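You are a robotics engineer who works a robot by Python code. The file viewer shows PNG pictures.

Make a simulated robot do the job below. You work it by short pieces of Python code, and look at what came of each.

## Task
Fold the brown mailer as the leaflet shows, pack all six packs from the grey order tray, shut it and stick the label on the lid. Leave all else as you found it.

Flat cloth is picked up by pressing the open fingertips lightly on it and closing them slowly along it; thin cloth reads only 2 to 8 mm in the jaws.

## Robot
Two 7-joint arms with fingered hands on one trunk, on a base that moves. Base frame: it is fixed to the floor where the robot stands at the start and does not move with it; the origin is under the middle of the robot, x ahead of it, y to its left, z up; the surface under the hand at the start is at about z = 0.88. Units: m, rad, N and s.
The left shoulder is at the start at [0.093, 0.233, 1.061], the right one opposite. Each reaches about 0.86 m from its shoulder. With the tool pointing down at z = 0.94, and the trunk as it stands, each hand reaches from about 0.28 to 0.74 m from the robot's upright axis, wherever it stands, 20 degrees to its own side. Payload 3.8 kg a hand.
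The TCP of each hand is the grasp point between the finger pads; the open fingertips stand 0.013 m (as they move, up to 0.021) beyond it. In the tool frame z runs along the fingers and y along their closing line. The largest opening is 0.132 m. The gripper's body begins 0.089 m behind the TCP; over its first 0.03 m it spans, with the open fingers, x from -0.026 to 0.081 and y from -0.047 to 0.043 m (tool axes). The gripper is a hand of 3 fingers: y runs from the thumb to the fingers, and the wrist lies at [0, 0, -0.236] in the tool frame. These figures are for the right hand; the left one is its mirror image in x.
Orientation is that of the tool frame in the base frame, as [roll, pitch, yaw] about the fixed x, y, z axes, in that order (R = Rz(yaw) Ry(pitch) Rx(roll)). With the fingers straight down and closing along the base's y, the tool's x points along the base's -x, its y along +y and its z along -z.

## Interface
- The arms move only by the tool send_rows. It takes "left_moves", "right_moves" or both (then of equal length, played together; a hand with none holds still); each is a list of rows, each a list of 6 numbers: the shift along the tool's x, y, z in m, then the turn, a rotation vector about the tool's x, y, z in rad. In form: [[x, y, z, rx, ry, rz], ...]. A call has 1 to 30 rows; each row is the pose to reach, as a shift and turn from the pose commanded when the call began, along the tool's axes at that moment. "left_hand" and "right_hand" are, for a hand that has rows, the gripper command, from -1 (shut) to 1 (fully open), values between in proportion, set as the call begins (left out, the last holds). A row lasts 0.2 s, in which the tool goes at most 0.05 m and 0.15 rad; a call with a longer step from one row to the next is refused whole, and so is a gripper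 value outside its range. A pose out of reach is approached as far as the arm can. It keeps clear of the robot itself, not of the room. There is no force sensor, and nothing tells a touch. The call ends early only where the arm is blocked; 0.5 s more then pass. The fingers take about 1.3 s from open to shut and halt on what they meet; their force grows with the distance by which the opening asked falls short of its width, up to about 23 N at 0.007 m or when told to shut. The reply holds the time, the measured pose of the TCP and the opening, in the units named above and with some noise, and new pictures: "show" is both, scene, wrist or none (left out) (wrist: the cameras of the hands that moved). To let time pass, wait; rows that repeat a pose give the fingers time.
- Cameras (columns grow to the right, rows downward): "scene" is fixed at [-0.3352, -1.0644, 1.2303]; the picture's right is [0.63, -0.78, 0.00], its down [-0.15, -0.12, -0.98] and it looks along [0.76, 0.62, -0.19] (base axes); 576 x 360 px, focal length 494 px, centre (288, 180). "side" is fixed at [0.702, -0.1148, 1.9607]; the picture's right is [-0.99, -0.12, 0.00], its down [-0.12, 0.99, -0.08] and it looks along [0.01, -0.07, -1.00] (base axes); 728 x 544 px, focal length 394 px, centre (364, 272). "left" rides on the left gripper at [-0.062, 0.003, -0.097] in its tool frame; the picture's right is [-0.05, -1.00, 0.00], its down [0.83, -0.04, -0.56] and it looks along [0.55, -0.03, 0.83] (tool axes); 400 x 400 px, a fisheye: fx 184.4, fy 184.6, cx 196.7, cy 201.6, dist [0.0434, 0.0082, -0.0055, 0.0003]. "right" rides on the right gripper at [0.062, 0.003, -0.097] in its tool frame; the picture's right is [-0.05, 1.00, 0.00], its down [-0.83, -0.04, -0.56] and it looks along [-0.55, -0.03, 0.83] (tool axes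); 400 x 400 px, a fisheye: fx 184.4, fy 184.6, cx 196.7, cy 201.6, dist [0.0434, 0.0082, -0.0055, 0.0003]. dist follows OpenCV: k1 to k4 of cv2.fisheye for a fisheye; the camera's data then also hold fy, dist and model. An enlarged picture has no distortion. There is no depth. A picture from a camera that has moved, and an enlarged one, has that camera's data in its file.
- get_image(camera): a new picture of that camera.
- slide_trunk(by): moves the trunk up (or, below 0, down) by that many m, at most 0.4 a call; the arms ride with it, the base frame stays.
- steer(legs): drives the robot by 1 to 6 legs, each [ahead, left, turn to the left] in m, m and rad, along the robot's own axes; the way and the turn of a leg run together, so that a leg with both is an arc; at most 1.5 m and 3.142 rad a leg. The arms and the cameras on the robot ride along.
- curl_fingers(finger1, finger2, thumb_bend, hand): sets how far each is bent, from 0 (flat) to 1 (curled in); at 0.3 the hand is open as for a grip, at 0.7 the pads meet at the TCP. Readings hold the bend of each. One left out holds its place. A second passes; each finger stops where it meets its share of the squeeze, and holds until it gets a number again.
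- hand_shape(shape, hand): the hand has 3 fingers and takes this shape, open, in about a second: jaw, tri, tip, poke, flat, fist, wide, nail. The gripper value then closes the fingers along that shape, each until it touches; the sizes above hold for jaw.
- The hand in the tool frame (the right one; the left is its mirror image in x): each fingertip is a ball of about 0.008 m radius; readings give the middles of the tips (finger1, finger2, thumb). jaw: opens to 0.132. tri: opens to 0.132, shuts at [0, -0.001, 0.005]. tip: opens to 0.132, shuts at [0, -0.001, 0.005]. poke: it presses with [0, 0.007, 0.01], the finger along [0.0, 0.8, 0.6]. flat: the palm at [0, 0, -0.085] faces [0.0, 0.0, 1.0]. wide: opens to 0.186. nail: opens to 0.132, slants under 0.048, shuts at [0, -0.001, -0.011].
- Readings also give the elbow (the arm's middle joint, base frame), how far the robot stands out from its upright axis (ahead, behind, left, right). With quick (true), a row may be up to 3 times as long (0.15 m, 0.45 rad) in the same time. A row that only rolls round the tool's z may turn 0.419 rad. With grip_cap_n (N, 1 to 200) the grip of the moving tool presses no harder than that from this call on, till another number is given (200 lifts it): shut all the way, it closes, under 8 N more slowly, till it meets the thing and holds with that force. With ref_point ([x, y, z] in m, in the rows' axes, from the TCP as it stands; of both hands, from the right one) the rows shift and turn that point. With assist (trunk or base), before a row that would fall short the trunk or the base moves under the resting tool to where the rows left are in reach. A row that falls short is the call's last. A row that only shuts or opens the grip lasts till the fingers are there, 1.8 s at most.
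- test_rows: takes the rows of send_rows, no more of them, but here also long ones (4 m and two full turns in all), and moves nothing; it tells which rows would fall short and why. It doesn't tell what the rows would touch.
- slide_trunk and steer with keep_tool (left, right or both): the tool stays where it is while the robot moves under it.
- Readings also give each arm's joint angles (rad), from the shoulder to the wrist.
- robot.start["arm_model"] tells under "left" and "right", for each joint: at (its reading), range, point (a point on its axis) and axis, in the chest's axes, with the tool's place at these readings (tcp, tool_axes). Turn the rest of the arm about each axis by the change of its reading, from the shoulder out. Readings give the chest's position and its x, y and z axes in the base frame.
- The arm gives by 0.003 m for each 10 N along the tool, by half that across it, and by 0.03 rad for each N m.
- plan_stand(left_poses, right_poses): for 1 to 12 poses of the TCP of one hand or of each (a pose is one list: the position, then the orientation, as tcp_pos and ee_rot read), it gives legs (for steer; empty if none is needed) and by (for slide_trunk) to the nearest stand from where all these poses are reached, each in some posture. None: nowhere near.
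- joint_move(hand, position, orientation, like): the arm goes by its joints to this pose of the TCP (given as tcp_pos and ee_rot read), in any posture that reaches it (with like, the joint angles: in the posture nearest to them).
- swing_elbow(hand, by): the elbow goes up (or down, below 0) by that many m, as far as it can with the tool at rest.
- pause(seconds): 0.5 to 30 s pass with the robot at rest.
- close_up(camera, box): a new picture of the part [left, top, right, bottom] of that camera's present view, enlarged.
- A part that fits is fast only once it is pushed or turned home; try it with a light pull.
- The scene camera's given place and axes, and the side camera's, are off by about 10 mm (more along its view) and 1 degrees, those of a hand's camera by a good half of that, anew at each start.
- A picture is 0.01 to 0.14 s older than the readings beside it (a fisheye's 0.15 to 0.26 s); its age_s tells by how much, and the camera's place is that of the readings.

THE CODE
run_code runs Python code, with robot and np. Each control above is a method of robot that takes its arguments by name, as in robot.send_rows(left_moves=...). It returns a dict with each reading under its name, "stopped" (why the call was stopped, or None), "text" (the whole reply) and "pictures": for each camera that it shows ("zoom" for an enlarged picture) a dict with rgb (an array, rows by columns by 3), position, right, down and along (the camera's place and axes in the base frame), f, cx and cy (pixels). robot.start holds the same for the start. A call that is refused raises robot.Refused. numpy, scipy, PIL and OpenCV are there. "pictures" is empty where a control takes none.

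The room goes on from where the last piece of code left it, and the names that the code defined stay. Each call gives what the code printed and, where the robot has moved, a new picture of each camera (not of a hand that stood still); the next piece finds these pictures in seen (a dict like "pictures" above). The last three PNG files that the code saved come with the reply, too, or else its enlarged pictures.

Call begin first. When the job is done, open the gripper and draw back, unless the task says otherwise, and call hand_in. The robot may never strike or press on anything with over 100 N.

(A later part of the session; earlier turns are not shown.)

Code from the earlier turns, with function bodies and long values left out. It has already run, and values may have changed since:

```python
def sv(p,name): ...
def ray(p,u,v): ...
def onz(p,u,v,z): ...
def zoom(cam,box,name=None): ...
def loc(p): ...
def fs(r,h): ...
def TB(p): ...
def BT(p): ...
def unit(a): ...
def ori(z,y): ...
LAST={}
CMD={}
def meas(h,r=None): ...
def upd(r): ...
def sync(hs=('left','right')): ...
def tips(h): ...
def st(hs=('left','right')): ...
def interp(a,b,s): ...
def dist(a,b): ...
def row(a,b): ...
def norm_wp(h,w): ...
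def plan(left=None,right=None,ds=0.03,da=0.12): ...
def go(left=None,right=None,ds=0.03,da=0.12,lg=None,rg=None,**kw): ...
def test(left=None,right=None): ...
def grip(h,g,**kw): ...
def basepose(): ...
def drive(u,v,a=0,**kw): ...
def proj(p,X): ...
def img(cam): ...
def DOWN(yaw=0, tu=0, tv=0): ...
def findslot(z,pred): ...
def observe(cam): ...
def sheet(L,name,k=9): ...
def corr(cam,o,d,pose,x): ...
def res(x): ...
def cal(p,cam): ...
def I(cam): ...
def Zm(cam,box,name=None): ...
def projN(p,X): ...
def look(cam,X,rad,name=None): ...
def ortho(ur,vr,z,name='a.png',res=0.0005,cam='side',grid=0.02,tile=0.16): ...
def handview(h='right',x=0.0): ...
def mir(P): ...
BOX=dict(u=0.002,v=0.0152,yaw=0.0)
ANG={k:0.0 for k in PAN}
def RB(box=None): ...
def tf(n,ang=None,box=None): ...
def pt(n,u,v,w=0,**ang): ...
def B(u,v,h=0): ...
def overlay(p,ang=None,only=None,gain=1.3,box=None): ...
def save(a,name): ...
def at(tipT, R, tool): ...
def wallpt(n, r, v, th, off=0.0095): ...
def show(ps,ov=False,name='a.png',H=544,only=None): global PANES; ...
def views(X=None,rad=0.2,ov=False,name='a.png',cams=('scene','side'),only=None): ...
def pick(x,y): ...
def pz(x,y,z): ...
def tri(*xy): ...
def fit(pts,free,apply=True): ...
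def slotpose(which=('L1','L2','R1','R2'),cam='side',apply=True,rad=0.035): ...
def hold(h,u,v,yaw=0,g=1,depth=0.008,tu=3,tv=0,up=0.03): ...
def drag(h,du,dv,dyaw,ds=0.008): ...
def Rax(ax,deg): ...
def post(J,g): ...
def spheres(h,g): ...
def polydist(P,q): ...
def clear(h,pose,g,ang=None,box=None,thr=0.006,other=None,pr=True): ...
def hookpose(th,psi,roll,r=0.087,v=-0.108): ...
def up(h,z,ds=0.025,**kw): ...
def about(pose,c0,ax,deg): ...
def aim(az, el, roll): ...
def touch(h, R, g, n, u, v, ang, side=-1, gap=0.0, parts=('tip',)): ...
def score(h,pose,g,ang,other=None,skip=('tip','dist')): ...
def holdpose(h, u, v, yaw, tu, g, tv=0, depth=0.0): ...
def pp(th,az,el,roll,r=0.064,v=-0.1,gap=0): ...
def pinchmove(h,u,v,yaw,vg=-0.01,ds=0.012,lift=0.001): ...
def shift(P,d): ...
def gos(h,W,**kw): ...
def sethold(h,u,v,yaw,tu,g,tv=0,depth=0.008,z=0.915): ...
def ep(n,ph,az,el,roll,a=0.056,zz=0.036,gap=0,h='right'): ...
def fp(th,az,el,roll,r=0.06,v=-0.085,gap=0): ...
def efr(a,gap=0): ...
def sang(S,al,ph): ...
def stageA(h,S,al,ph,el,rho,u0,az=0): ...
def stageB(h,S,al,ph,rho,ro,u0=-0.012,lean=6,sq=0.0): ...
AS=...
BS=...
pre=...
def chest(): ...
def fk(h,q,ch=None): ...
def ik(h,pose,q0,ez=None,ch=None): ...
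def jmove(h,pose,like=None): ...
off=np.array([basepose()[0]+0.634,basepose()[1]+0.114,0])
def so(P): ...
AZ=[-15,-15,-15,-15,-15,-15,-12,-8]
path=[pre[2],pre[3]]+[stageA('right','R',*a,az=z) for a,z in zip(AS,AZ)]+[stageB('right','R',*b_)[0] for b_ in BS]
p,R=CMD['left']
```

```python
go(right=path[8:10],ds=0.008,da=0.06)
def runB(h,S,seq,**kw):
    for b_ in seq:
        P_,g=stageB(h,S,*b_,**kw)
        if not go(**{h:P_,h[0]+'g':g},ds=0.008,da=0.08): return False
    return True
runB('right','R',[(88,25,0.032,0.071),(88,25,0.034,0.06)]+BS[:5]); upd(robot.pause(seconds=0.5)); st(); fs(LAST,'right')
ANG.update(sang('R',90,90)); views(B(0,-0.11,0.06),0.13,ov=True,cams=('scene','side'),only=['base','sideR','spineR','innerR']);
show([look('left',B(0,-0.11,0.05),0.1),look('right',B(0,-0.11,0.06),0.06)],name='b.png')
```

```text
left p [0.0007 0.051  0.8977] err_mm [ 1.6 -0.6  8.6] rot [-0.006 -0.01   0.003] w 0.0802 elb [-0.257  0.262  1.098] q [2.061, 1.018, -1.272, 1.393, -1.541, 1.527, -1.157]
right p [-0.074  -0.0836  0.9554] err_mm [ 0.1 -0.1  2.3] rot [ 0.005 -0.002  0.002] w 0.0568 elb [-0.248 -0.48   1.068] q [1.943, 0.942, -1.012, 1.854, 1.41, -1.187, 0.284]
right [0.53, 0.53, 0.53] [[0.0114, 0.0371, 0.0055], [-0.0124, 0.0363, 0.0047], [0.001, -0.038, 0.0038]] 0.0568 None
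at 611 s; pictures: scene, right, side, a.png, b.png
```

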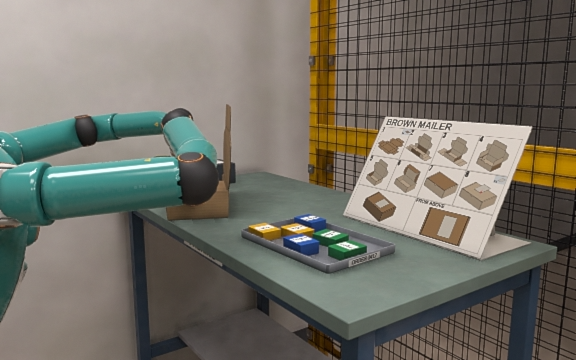

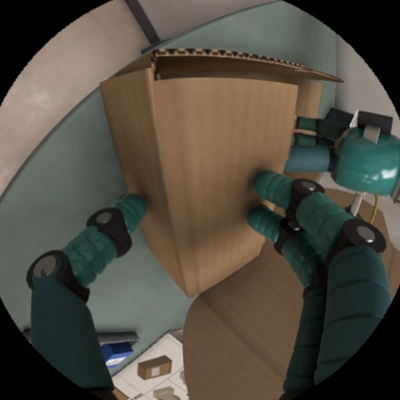

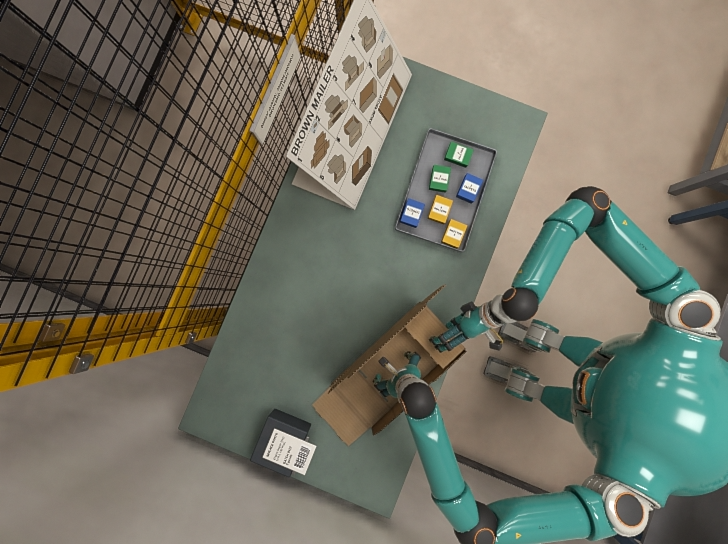

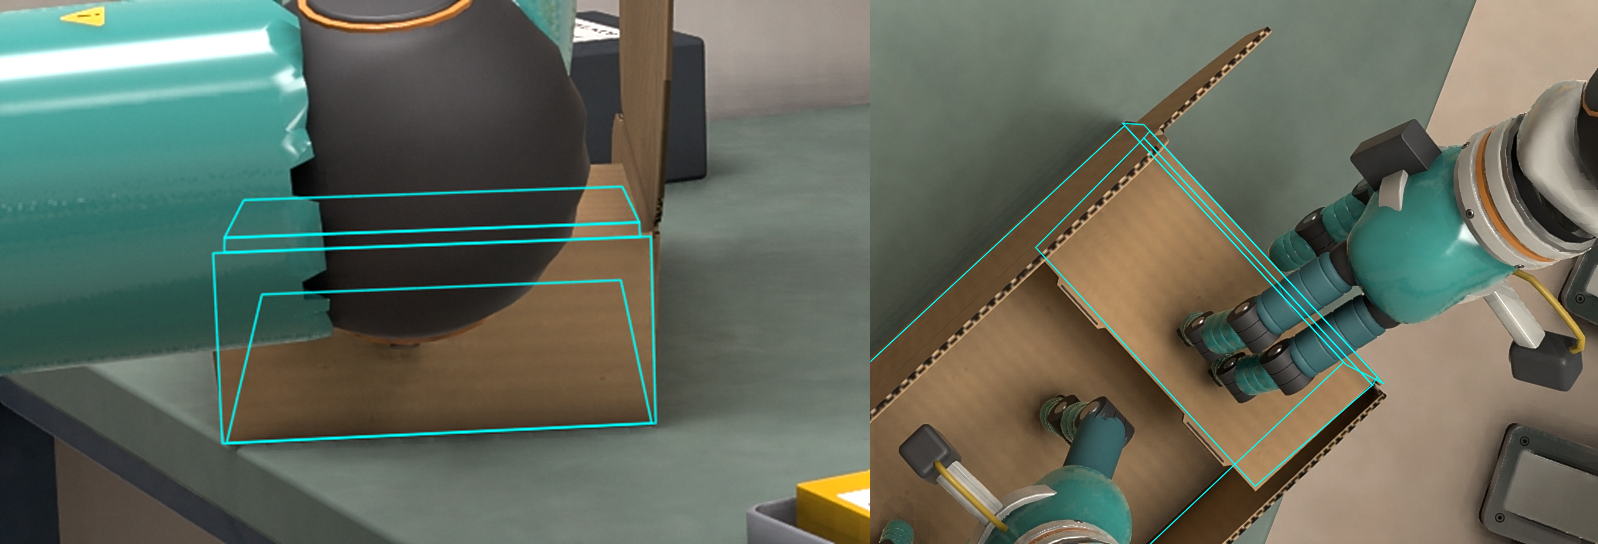

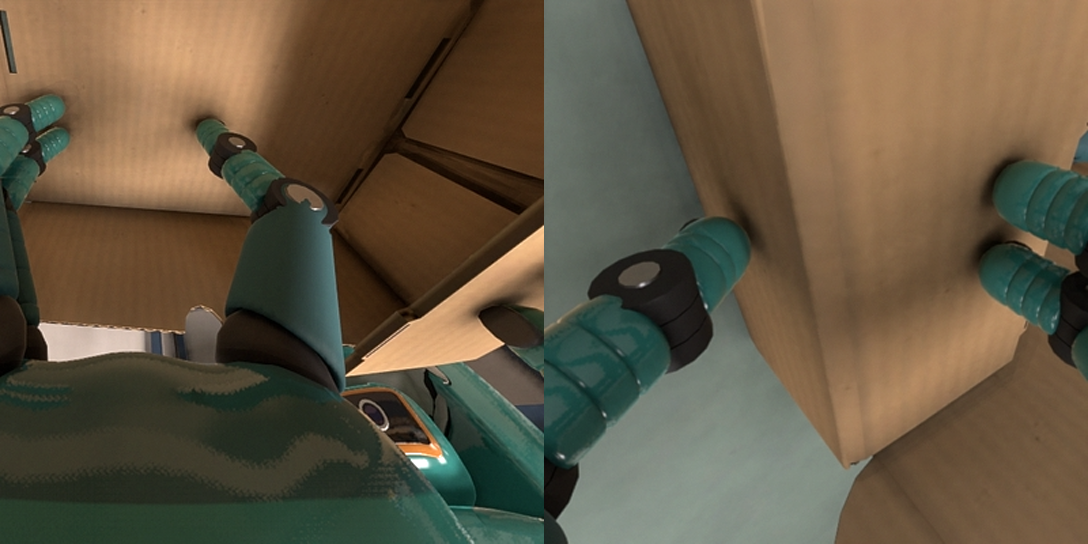

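```python
runB('right','R',[(90,100,0.0435,0.041),BS[5],(90,120,0.0445,0.0385),BS[6],(90,140,0.0455,0.035),BS[7],BS[8]]); upd(robot.pause(seconds=0.5)); st(); fs(LAST,'right')
ANG.update(sang('R',90,165))
show([look('left',B(0,-0.11,0.03),0.09),look('right',B(0,-0.11,0.05),0.07),look('side',B(0,-0.11,0.05),0.11)],name='a.png')
```

```text
left p [0.0007 0.0509 0.8978] err_mm [ 1.5 -0.7  8.7] rot [-0.008 -0.006  0.005] w 0.0801 elb [-0.255  0.266  1.098] q [2.059, 1.018, -1.271, 1.393, -1.539, 1.525, -1.161]
right p [-0.0757 -0.0909  0.924 ] err_mm [ 1.3 -1.2  3.9] rot [ 0.001 -0.009 -0.001] w 0.0229 elb [-0.222 -0.348  1.106] q [2.197, 0.579, -1.222, 1.319, 1.583, -1.728, 0.094]
right [0.65, 0.65, 0.64] [[0.0117, 0.0176, 0.0032], [-0.0116, 0.0183, 0.0037], [-0.0007, -0.0166, 0.0029]] 0.0229 None
at 617 s; pictures: scene, right, side, a.png
```

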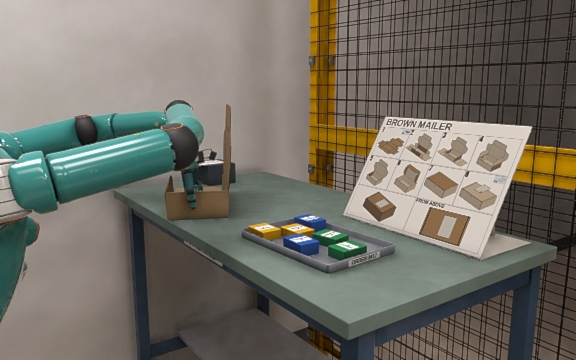

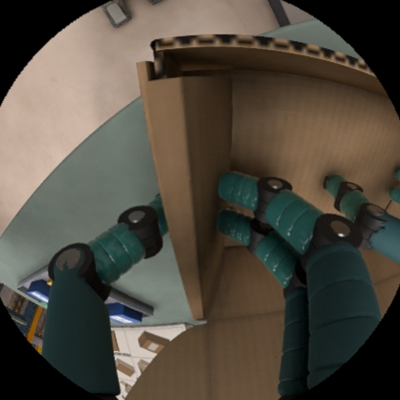

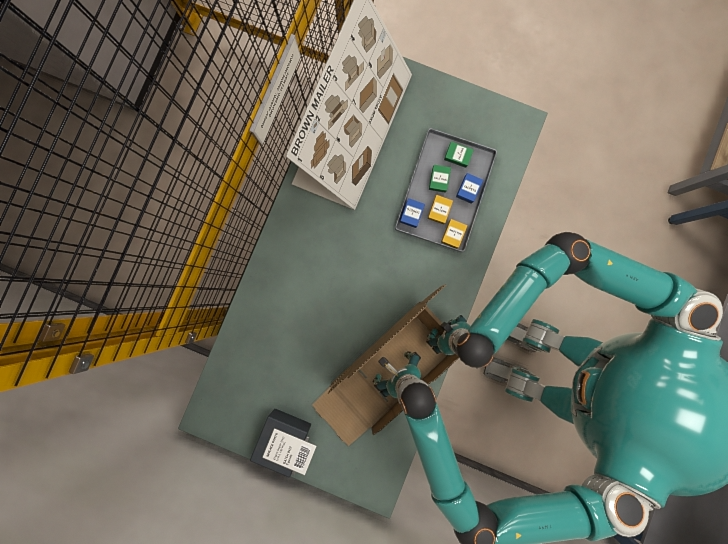

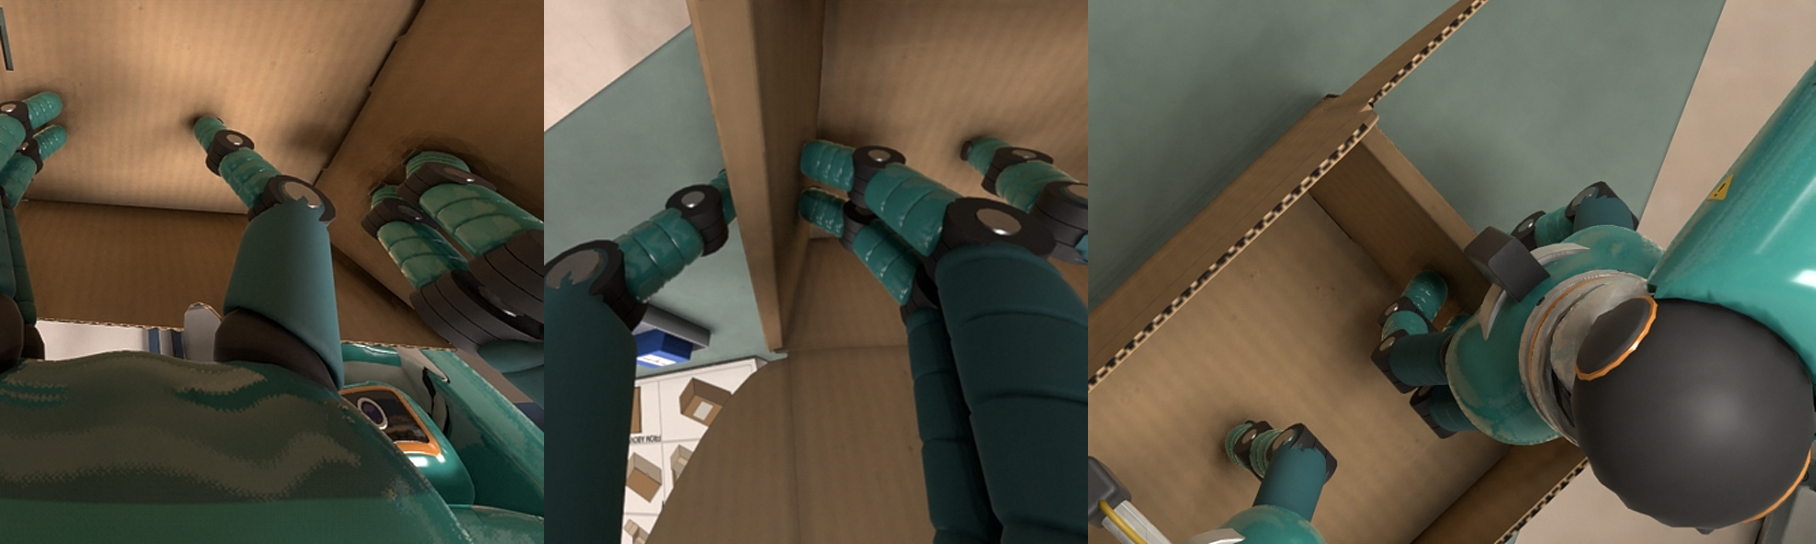

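```python
runB('right','R',[(90,173,0.047,0.027)]); P_,g=stageB('right','R',90,180,0.047,0.025)
go(right=P_,rg=-1,ds=0.003,da=0.03); upd(robot.pause(seconds=2)); st(); fs(LAST,'right')
pa=look('left',B(0,-0.118,0.01),0.08)
upd(robot.pause(seconds=15))
grip('right',-0.6); grip('right',-0.3); upd(robot.pause(seconds=1))
ANG.update(sang('R',90,180))
show([pa,look('left',B(0,-0.118,0.01),0.08),look('right',B(0,-0.11,0.05),0.07)],name='a.png')
```

```text
left p [0.0007 0.0511 0.8976] err_mm [ 1.5 -0.5  8.5] rot [-0.008 -0.006  0.005] w 0.0795 elb [-0.255  0.266  1.098] q [2.059, 1.018, -1.271, 1.393, -1.539, 1.525, -1.159]
right p [-0.0775 -0.0932  0.9239] err_mm [2.1 1.9 8.8] rot [ 0.007 -0.012 -0.   ] w 0.021 elb [-0.222 -0.355  1.107] q [2.187, 0.599, -1.215, 1.351, 1.581, -1.717, 0.105]
right [0.65, 0.65, 0.65] [[0.0118, 0.0161, 0.0044], [-0.0116, 0.0183, 0.0037], [-0.0001, -0.0151, 0.0025]] 0.021 None
at 639 s; pictures: scene, right, side, a.png
```

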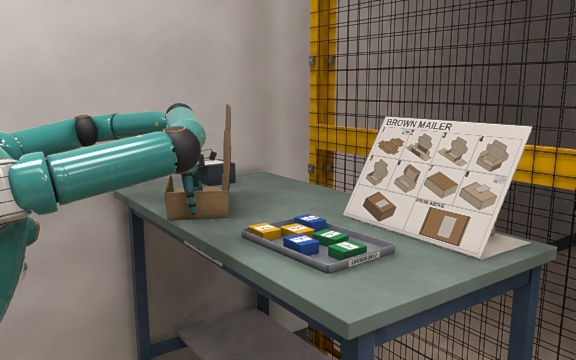

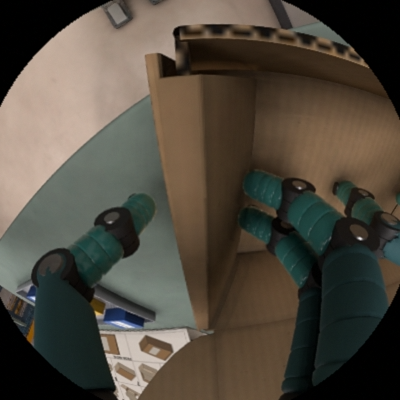

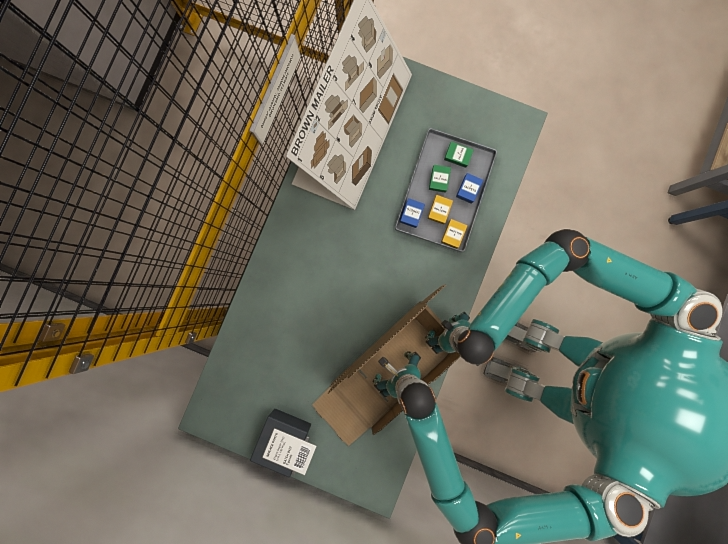

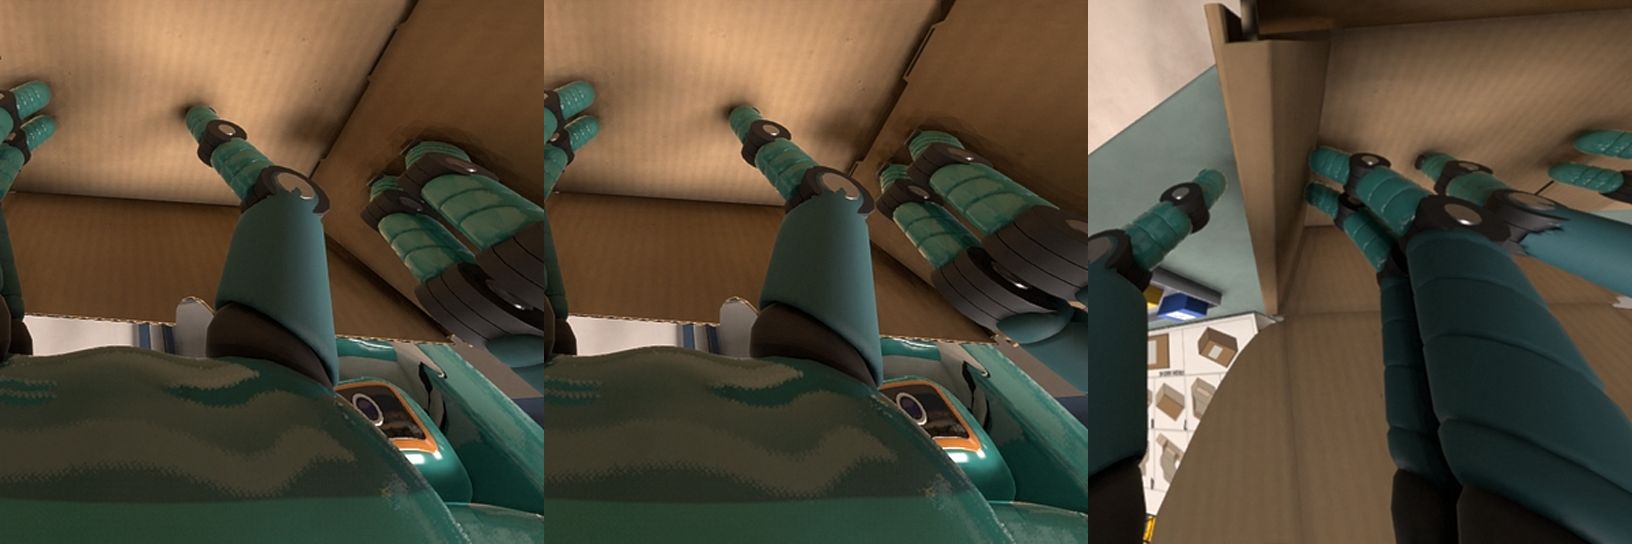

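```python
P_,g=stageB('right','R',90,180,0.052,0.024); print(P_[0],RB().T@P_[1][:,2])
go(right=shift(P_,[0,0.002,-0.002]),ds=0.005); upd(robot.pause(seconds=0.5)); st(['right'])
for g in (-0.55,-0.7,-1):
    grip('right',g); upd(robot.pause(seconds=0.5)); fs(LAST,'right'); st(['right'])
pa=look('left',B(0,-0.118,0.01),0.08)
go(right=shift(P_,[0,0.001,0.001]),ds=0.002); upd(robot.pause(seconds=1)); fs(LAST,'right'); st(['right'])
show([pa,look('left',B(0,-0.118,0.01),0.08),look('right',B(0,-0.11,0.05),0.07)],name='a.png')
```

```text
[-0.0793 -0.0944  0.9121] [ 0.1045 -0.1428 -0.9842]
right p [-0.0773 -0.094   0.9119] err_mm [ 1.1 -1.4  1.8] rot [ 0.003 -0.004  0.001] w 0.046 elb [-0.223 -0.316  1.105] q [2.218, 0.476, -1.276, 1.164, 1.592, -1.826, 0.026]
right [0.6, 0.6, 0.61] [[0.0121, 0.0248, 0.0056], [-0.012, 0.0245, 0.0048], [-0.0001, -0.0239, 0.0046]] 0.0305 None
right p [-0.0757 -0.0911  0.911 ] err_mm [2.7 1.5 0.9] rot [ 0.009 -0.005  0.001] w 0.0305 elb [-0.226 -0.313  1.108] q [2.22, 0.475, -1.274, 1.162, 1.59, -1.824, 0.026]
right [0.64, 0.65, 0.64] [[0.0122, 0.0168, 0.0047], [-0.0117, 0.0171, 0.0043], [0.0003, -0.015, 0.0021]] 0.0216 None
right p [-0.0766 -0.0928  0.9108] err_mm [ 1.8 -0.2  0.7] rot [ 0.004 -0.003 -0.001] w 0.0216 elb [-0.223 -0.316  1.107] q [2.218, 0.476, -1.276, 1.166, 1.59, -1.826, 0.028]
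right [0.69, 0.69, 0.67] [[0.012, 0.0111, 0.0043], [-0.0127, 0.0107, 0.0044], [0.0, -0.0108, 0.002]] 0.0136 None
right p [-0.0784 -0.0942  0.9102] err_mm [ 0.  -1.6  0.1] rot [-0.001 -0.002 -0.003] w 0.0136 elb [-0.223 -0.317  1.105] q [2.217, 0.48, -1.276, 1.171, 1.592, -1.827, 0.03]
right [0.69, 0.69, 0.67] [[0.012, 0.0111, 0.0043], [-0.0127, 0.0107, 0.0044], [0.0006, -0.0105, 0.0015]] 0.0133 None
right p [-0.0782 -0.0951  0.9095] err_mm [ 0.6 -1.6 -3.6] rot [ 0.001 -0.003 -0.003] w 0.0133 elb [-0.224 -0.315  1.107] q [2.215, 0.483, -1.274, 1.176, 1.592, -1.829, 0.031]
at 648 s; pictures: scene, right, side, a.png
```

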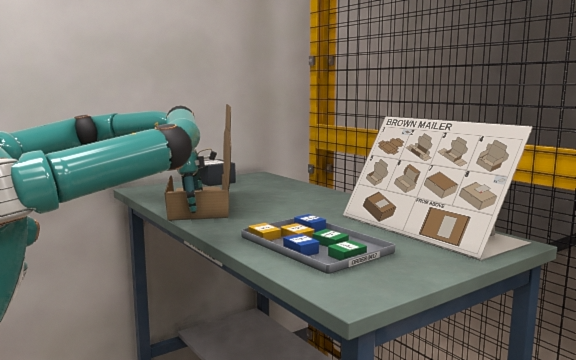

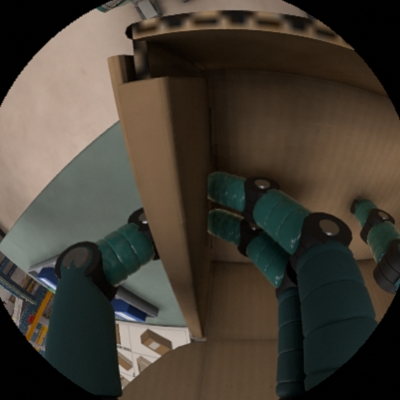

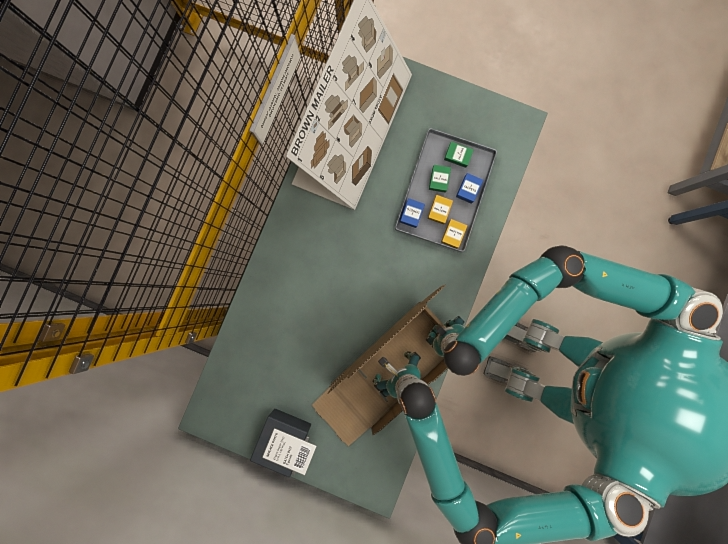

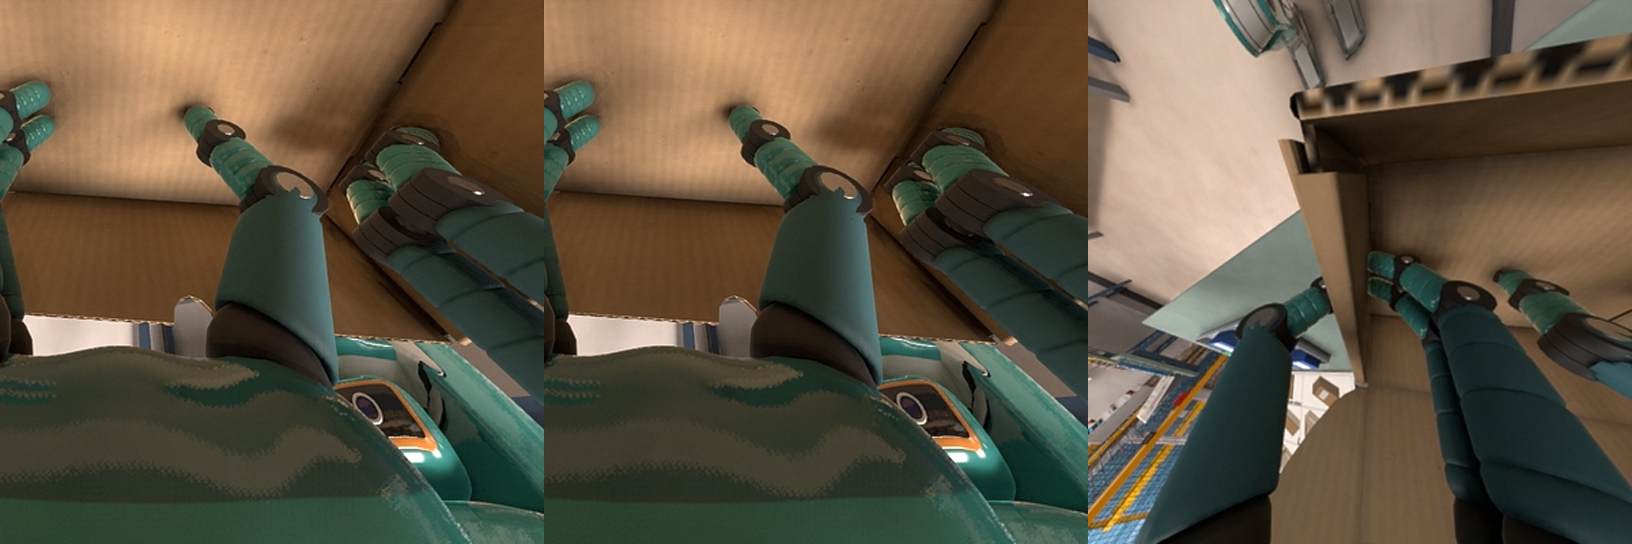

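```python
go(right=shift(P_,[0,0.001,-0.006]),ds=0.002); upd(robot.pause(seconds=10)); fs(LAST,'right'); st(['right'])
pa=look('left',B(0.02,-0.118,0.005),0.04)
go(right=shift(P_,[0,0.001,-0.002]),ds=0.002)
grip('right',-0.6); grip('right',-0.1); upd(robot.pause(seconds=1))
show([pa,look('left',B(0.02,-0.118,0.005),0.04),I('right')],name='a.png')
```

```text
right [0.69, 0.69, 0.67] [[0.012, 0.0111, 0.0043], [-0.0127, 0.0107, 0.0044], [0.0006, -0.0105, 0.0015]] 0.0133 None
right p [-0.0781 -0.0961  0.91  ] err_mm [ 0.7 -2.6  3.9] rot [ 0.005 -0.007 -0.001] w 0.0133 elb [-0.224 -0.318  1.108] q [2.213, 0.485, -1.29, 1.18, 1.597, -1.812, 0.033]
at 663 s; pictures: scene, right, side, a.png
```

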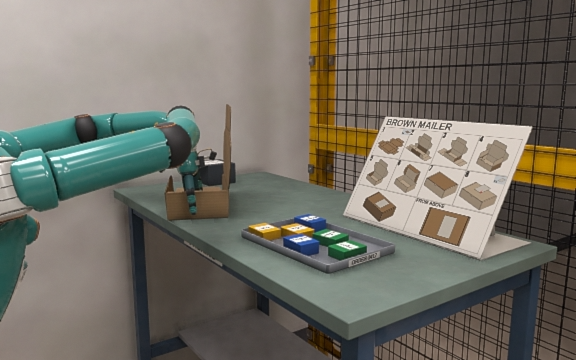

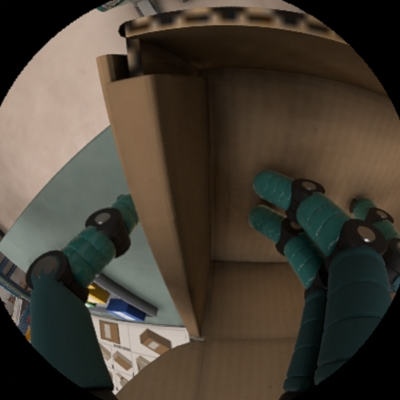

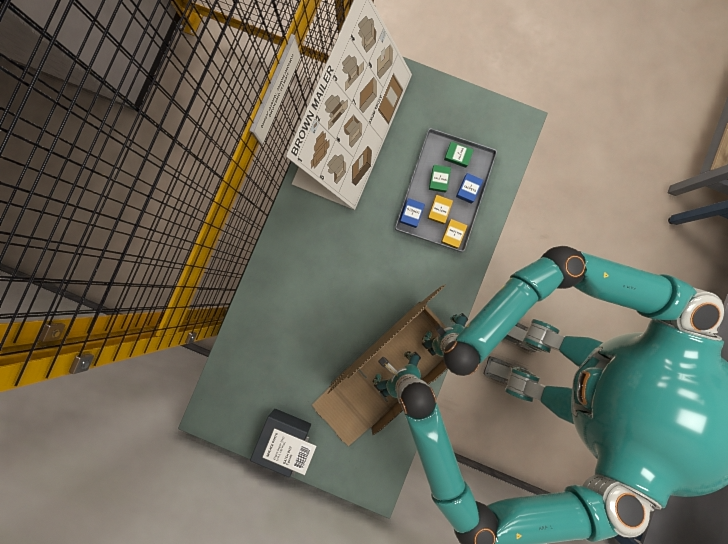

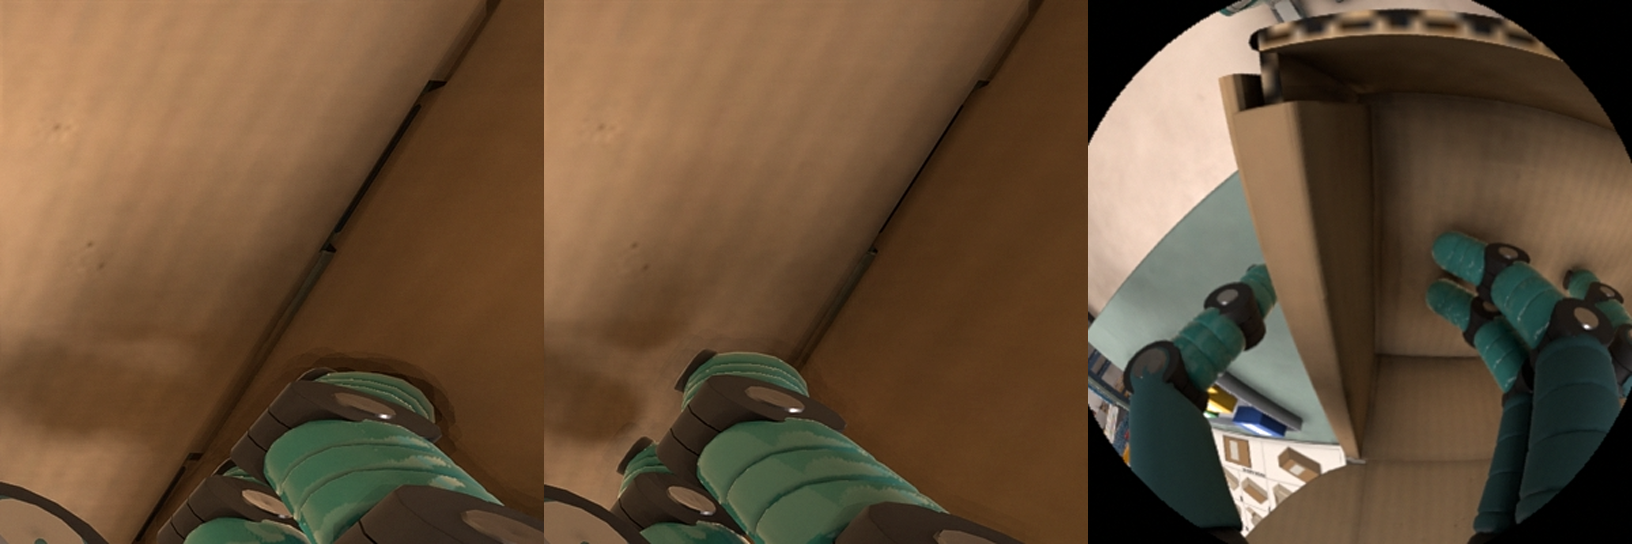

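```python
ANG.update(sang('R',90,180)); ANG.update(earFR=90,earBR=90,front=88,back=89)
up('left',1.0); go(left=([-0.24,0.03,1.02],DOWN(0,15)),lg=-1); st(['left'])
Pg=(B(-0.012,-0.121,0.05),DOWN(BOX['yaw'],6))
up('right',0.94); go(right=Pg,ds=0.01)
r=drive(-0.56,-0.2,np.radians(18),keep_tool='right'); sync(); st()
views(B(0,0,0.06),0.25,ov=True);
```

```text
left p [-0.2396  0.0285  1.018 ] err_mm [ 0.4 -1.5 -2. ] rot [ 0.003 -0.004  0.003] w 0.0229 elb [-0.324  0.324  1.184] q [2.361, 1.307, -1.107, 2.267, -1.216, 1.714, -0.028]
base [-0.5694 -0.1876 -0.0007] None
left p [-0.1753 -0.0455  1.0184] err_mm [0. 0. 0.] rot [0. 0. 0.] w 0.0 elb [-0.259  0.245  1.186] q [2.365, 1.309, -1.117, 2.265, -1.216, 1.71, -0.035]
right p [-0.0782 -0.0943  0.9331] err_mm [0. 0. 0.] rot [0. 0. 0.] w 0.059 elb [-0.165 -0.384  1.13 ] q [2.285, 0.473, -1.265, 1.414, 1.672, -1.663, 0.319]
at 672 s; pictures: scene, right, left, side, a.png
```

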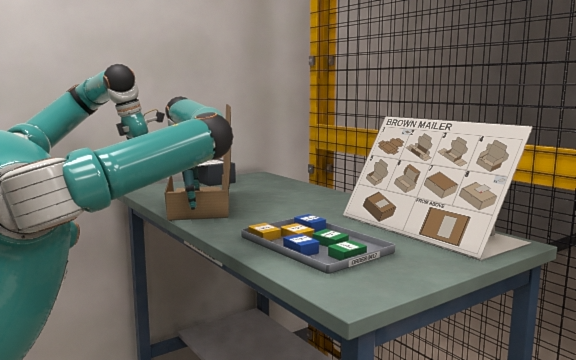

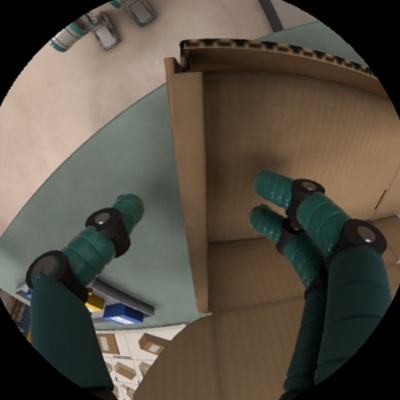

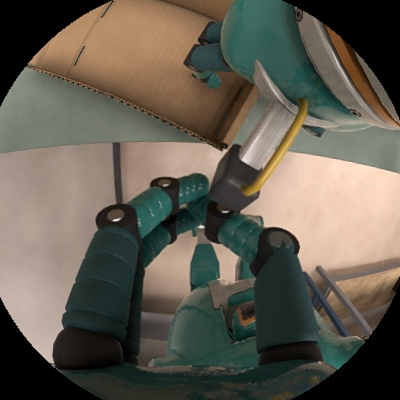

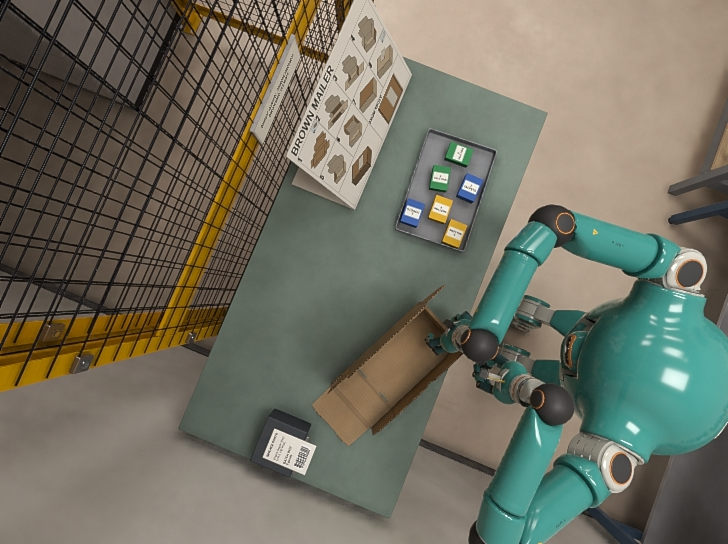

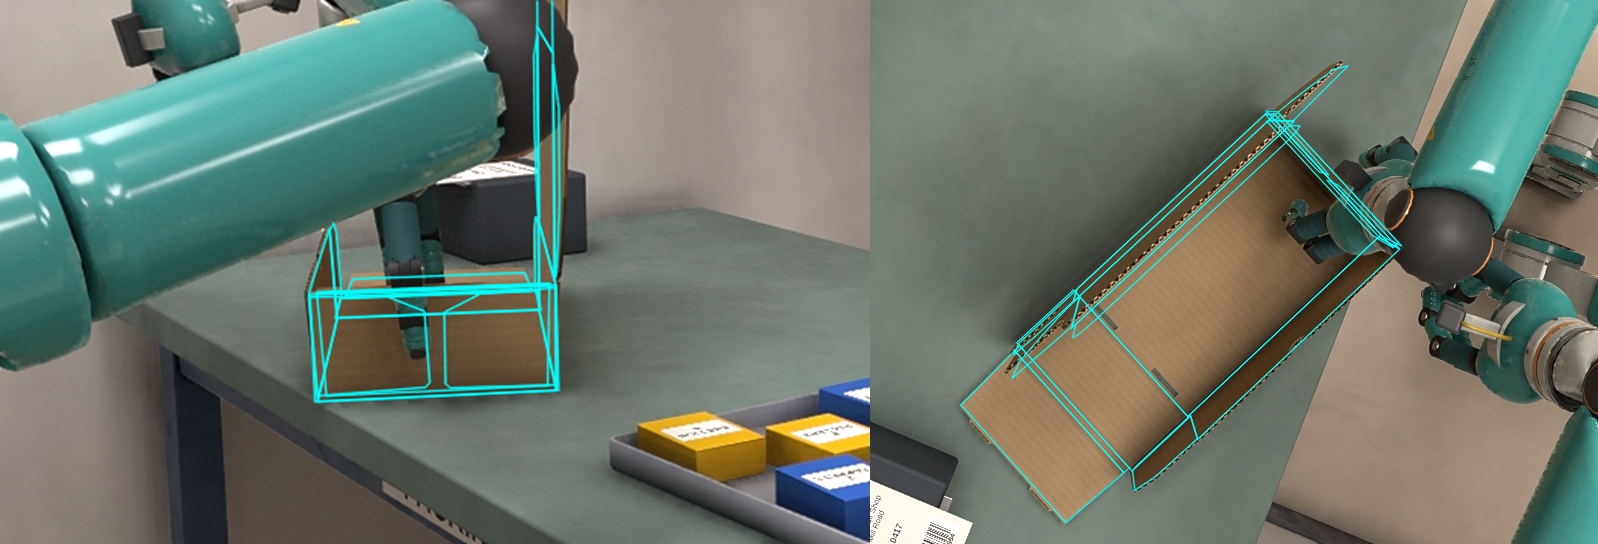

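```python
go(left=([-0.26,0.05,1.04],DOWN(0,15))); st(['left'])
grip('right',-1,grip_cap_n=20); upd(robot.pause(seconds=0.5)); p,R=CMD['right']; go(right=(p+[0,0,0.001],R))
drag('right',0.0-BOX['u'],-0.06-BOX['v'],15-BOX['yaw'],ds=0.012); upd(robot.pause(seconds=0.5)); st()
views(B(0,0,0.06),0.28,ov=True);
```

```text
left p [-0.2592  0.0509  1.0397] err_mm [ 0.8  0.9 -0.3] rot [ 0.001 -0.005 -0.001] w 0.0 elb [-0.379  0.331  1.172] q [2.382, 1.752, -0.923, 2.471, -0.934, 1.766, -0.201]
left p [-0.2588  0.0507  1.0396] err_mm [ 1.2  0.7 -0.4] rot [ 0.001 -0.002 -0.002] w 0.0 elb [-0.377  0.329  1.174] q [2.381, 1.749, -0.925, 2.47, -0.934, 1.768, -0.199]
right p [ 0.0187 -0.1797  0.9353] err_mm [-1.1 -0.8  1.2] rot [-0.003  0.001 -0.004] w 0.0057 elb [-0.159 -0.44   1.112] q [2.183, 0.627, -1.201, 1.222, 1.634, -1.663, -0.742]
at 684 s; pictures: scene, right, left, side, a.png
```

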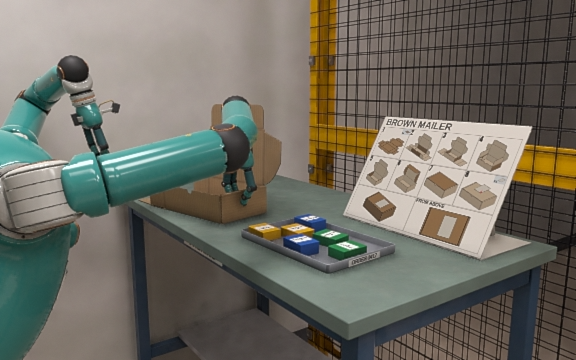

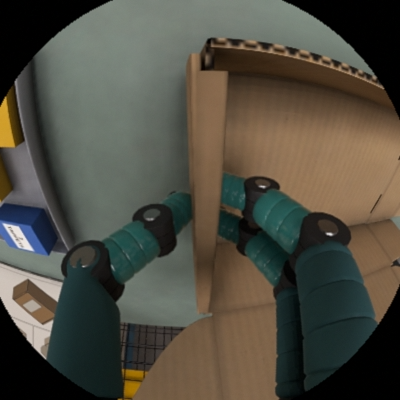

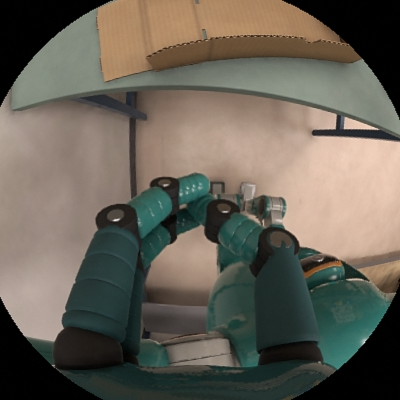

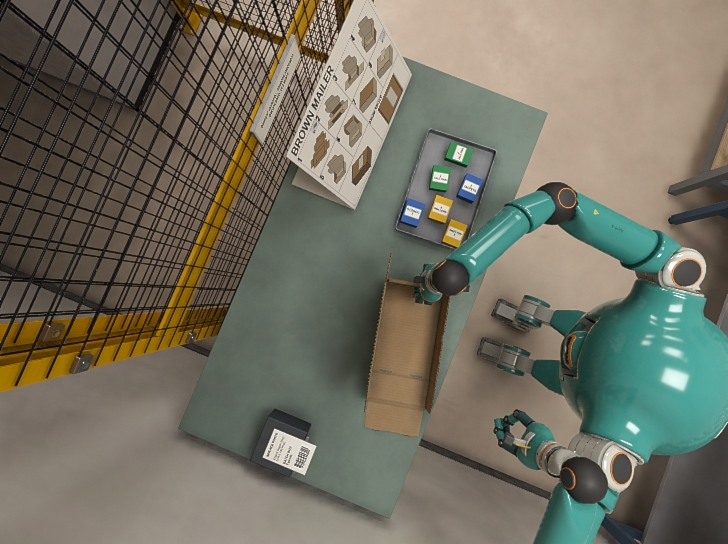

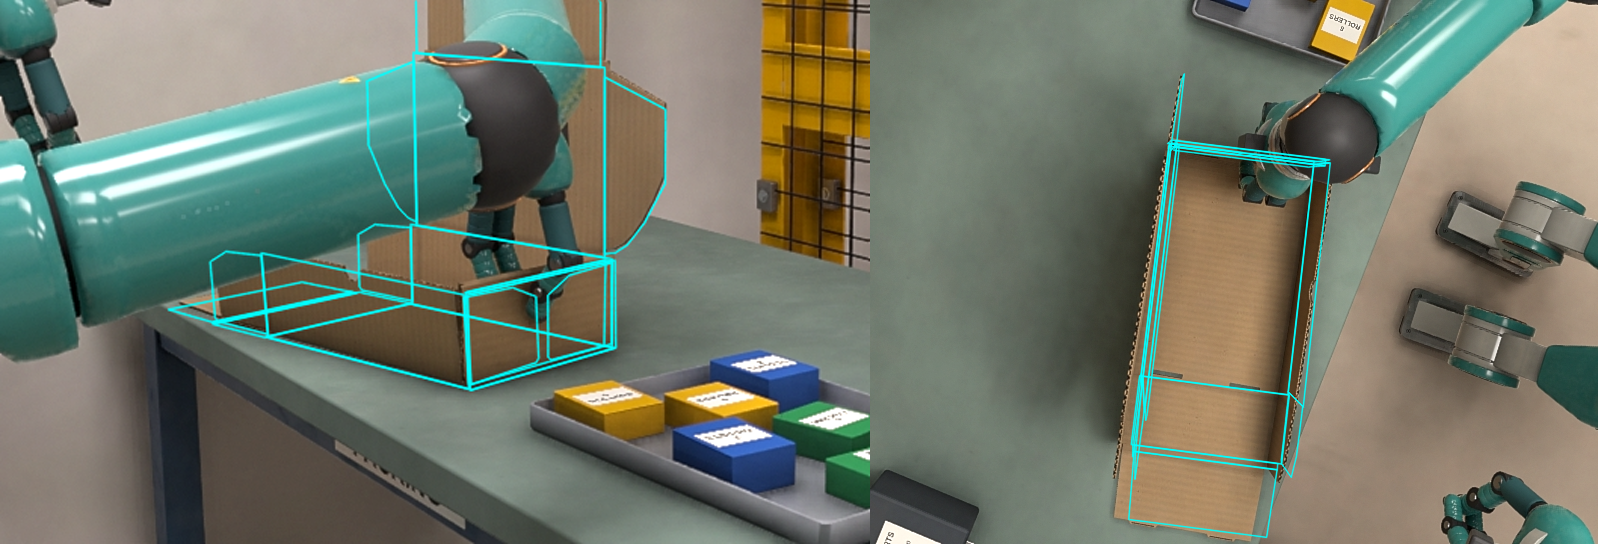

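```python
BOX['yaw']=12.3; BOX['v']=-0.061; BOX['u']=0.006
r=drive(-0.565,-0.225,np.radians(28),keep_tool='right'); sync(); st()
Bk=dict(BOX); P0=CMD['right']; Q=Rax([0,0,1],65-BOX['yaw']); tgt=(np.array([0.055,-0.11,0])+Q@(P0[0]-np.array([BOX['u'],BOX['v'],0])),Q@P0[1]); print(tgt[0]); r=test(right=tgt)
if 'every row' in r['text']:
    drag('right',0.055-BOX['u'],-0.11-BOX['v'],65-BOX['yaw'],ds=0.012); upd(robot.pause(seconds=0.5)); st()
views(B(0,0,0.06),0.28,ov=True);
```

```text
base [-0.5632 -0.2277  0.4843] None
left p [-0.405   0.134   1.0395] err_mm [0. 0. 0.] rot [0. 0. 0.] w 0.0 elb [-0.642  0.319  1.178] q [2.412, 1.758, -0.976, 2.48, -0.942, 1.751, -0.204]
right p [ 0.0201 -0.1781  0.9349] err_mm [0. 0. 0.] rot [0. 0. 0.] w 0.0061 elb [-0.069 -0.476  1.115] q [1.997, 1.323, -1.147, 1.77, 1.714, -1.653, -0.417]
[ 0.1567 -0.1697  0.9349]
every row is in reach
right fingertips at the last pose, as now bent (base frame): [[0.682, -0.192, 0.929], [0.697, -0.173, 0.931], [0.706, -0.196, 0.93]]
left p [-0.405   0.134   1.0395] err_mm [0. 0. 0.] rot [-0.001  0.002 -0.   ] w 0.0 elb [-0.642  0.319  1.178] q [2.412, 1.756, -0.976, 2.478, -0.942, 1.752, -0.204]
right p [ 0.1578 -0.1692  0.9347] err_mm [ 1.1  0.5 -0.2] rot [-0.003 -0.001 -0.003] w 0.0061 elb [-0.054 -0.392  1.101] q [2.026, 1.042, -1.131, 0.944, 1.627, -1.733, -1.881]
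at 697 s; pictures: scene, right, left, side, a.png
```

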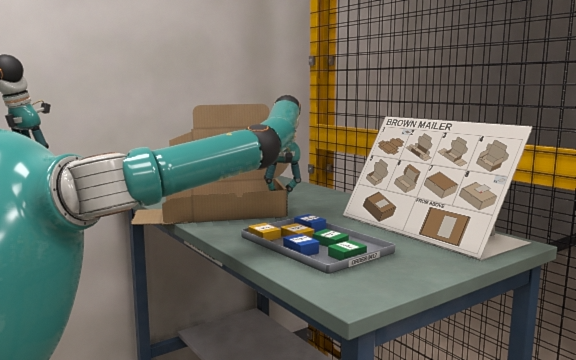

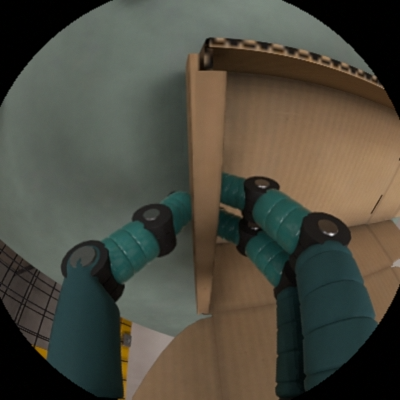

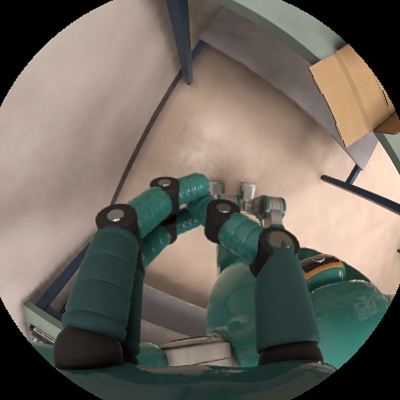

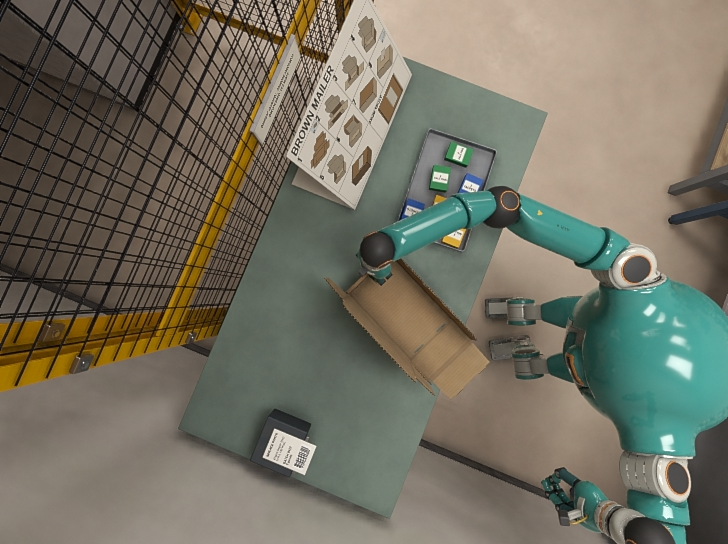

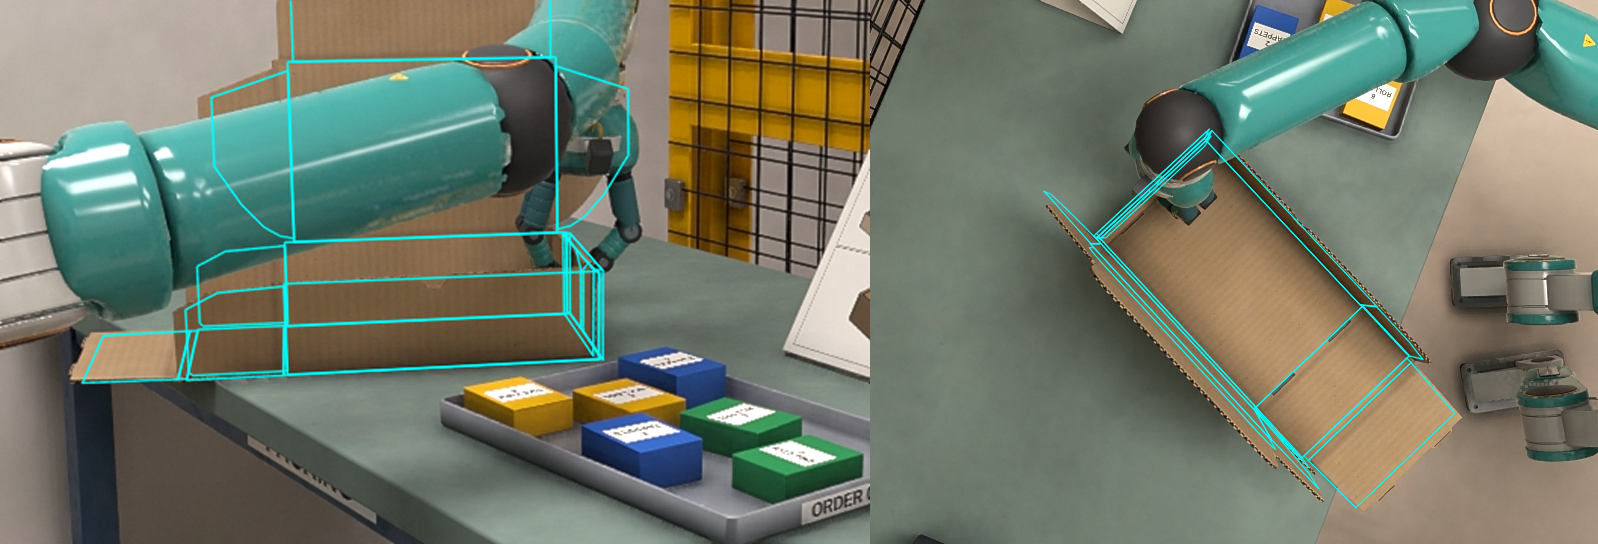

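```python
BOX['u']=0.05
grip('right',-0.2,grip_cap_n=200); up('right',1.0)
go(right=(B(-0.008,-0.04,0.115),DOWN(BOX['yaw'])),rg=0.2)
sethold('right',-0.006,-0.045,0,5,0.2,depth=0.009); st(); print(tips('right'))
show([look('side',B(0,0.17,0.02),0.13),look('scene',B(0,0.1,0.06),0.14)])
```

```text
left p [-0.4064  0.1343  1.0394] err_mm [-1.4  0.3 -0.1] rot [0. 0. 0.] w 0.0 elb [-0.643  0.319  1.178] q [2.402, 1.758, -0.976, 2.484, -0.948, 1.745, -0.204]
right p [ 0.0875 -0.1344  0.8965] err_mm [-0.7  0.1  7.8] rot [-0.001 -0.004 -0.003] w 0.0778 elb [-0.053 -0.418  1.095] q [1.974, 1.115, -1.21, 1.353, 1.674, -1.597, -1.518]
[[ 0.0401 -0.1247  0.891 ]
 [ 0.0502 -0.1027  0.8933]
 [ 0.132  -0.1543  0.892 ]]
at 707 s; pictures: scene, right, side, a.png
```

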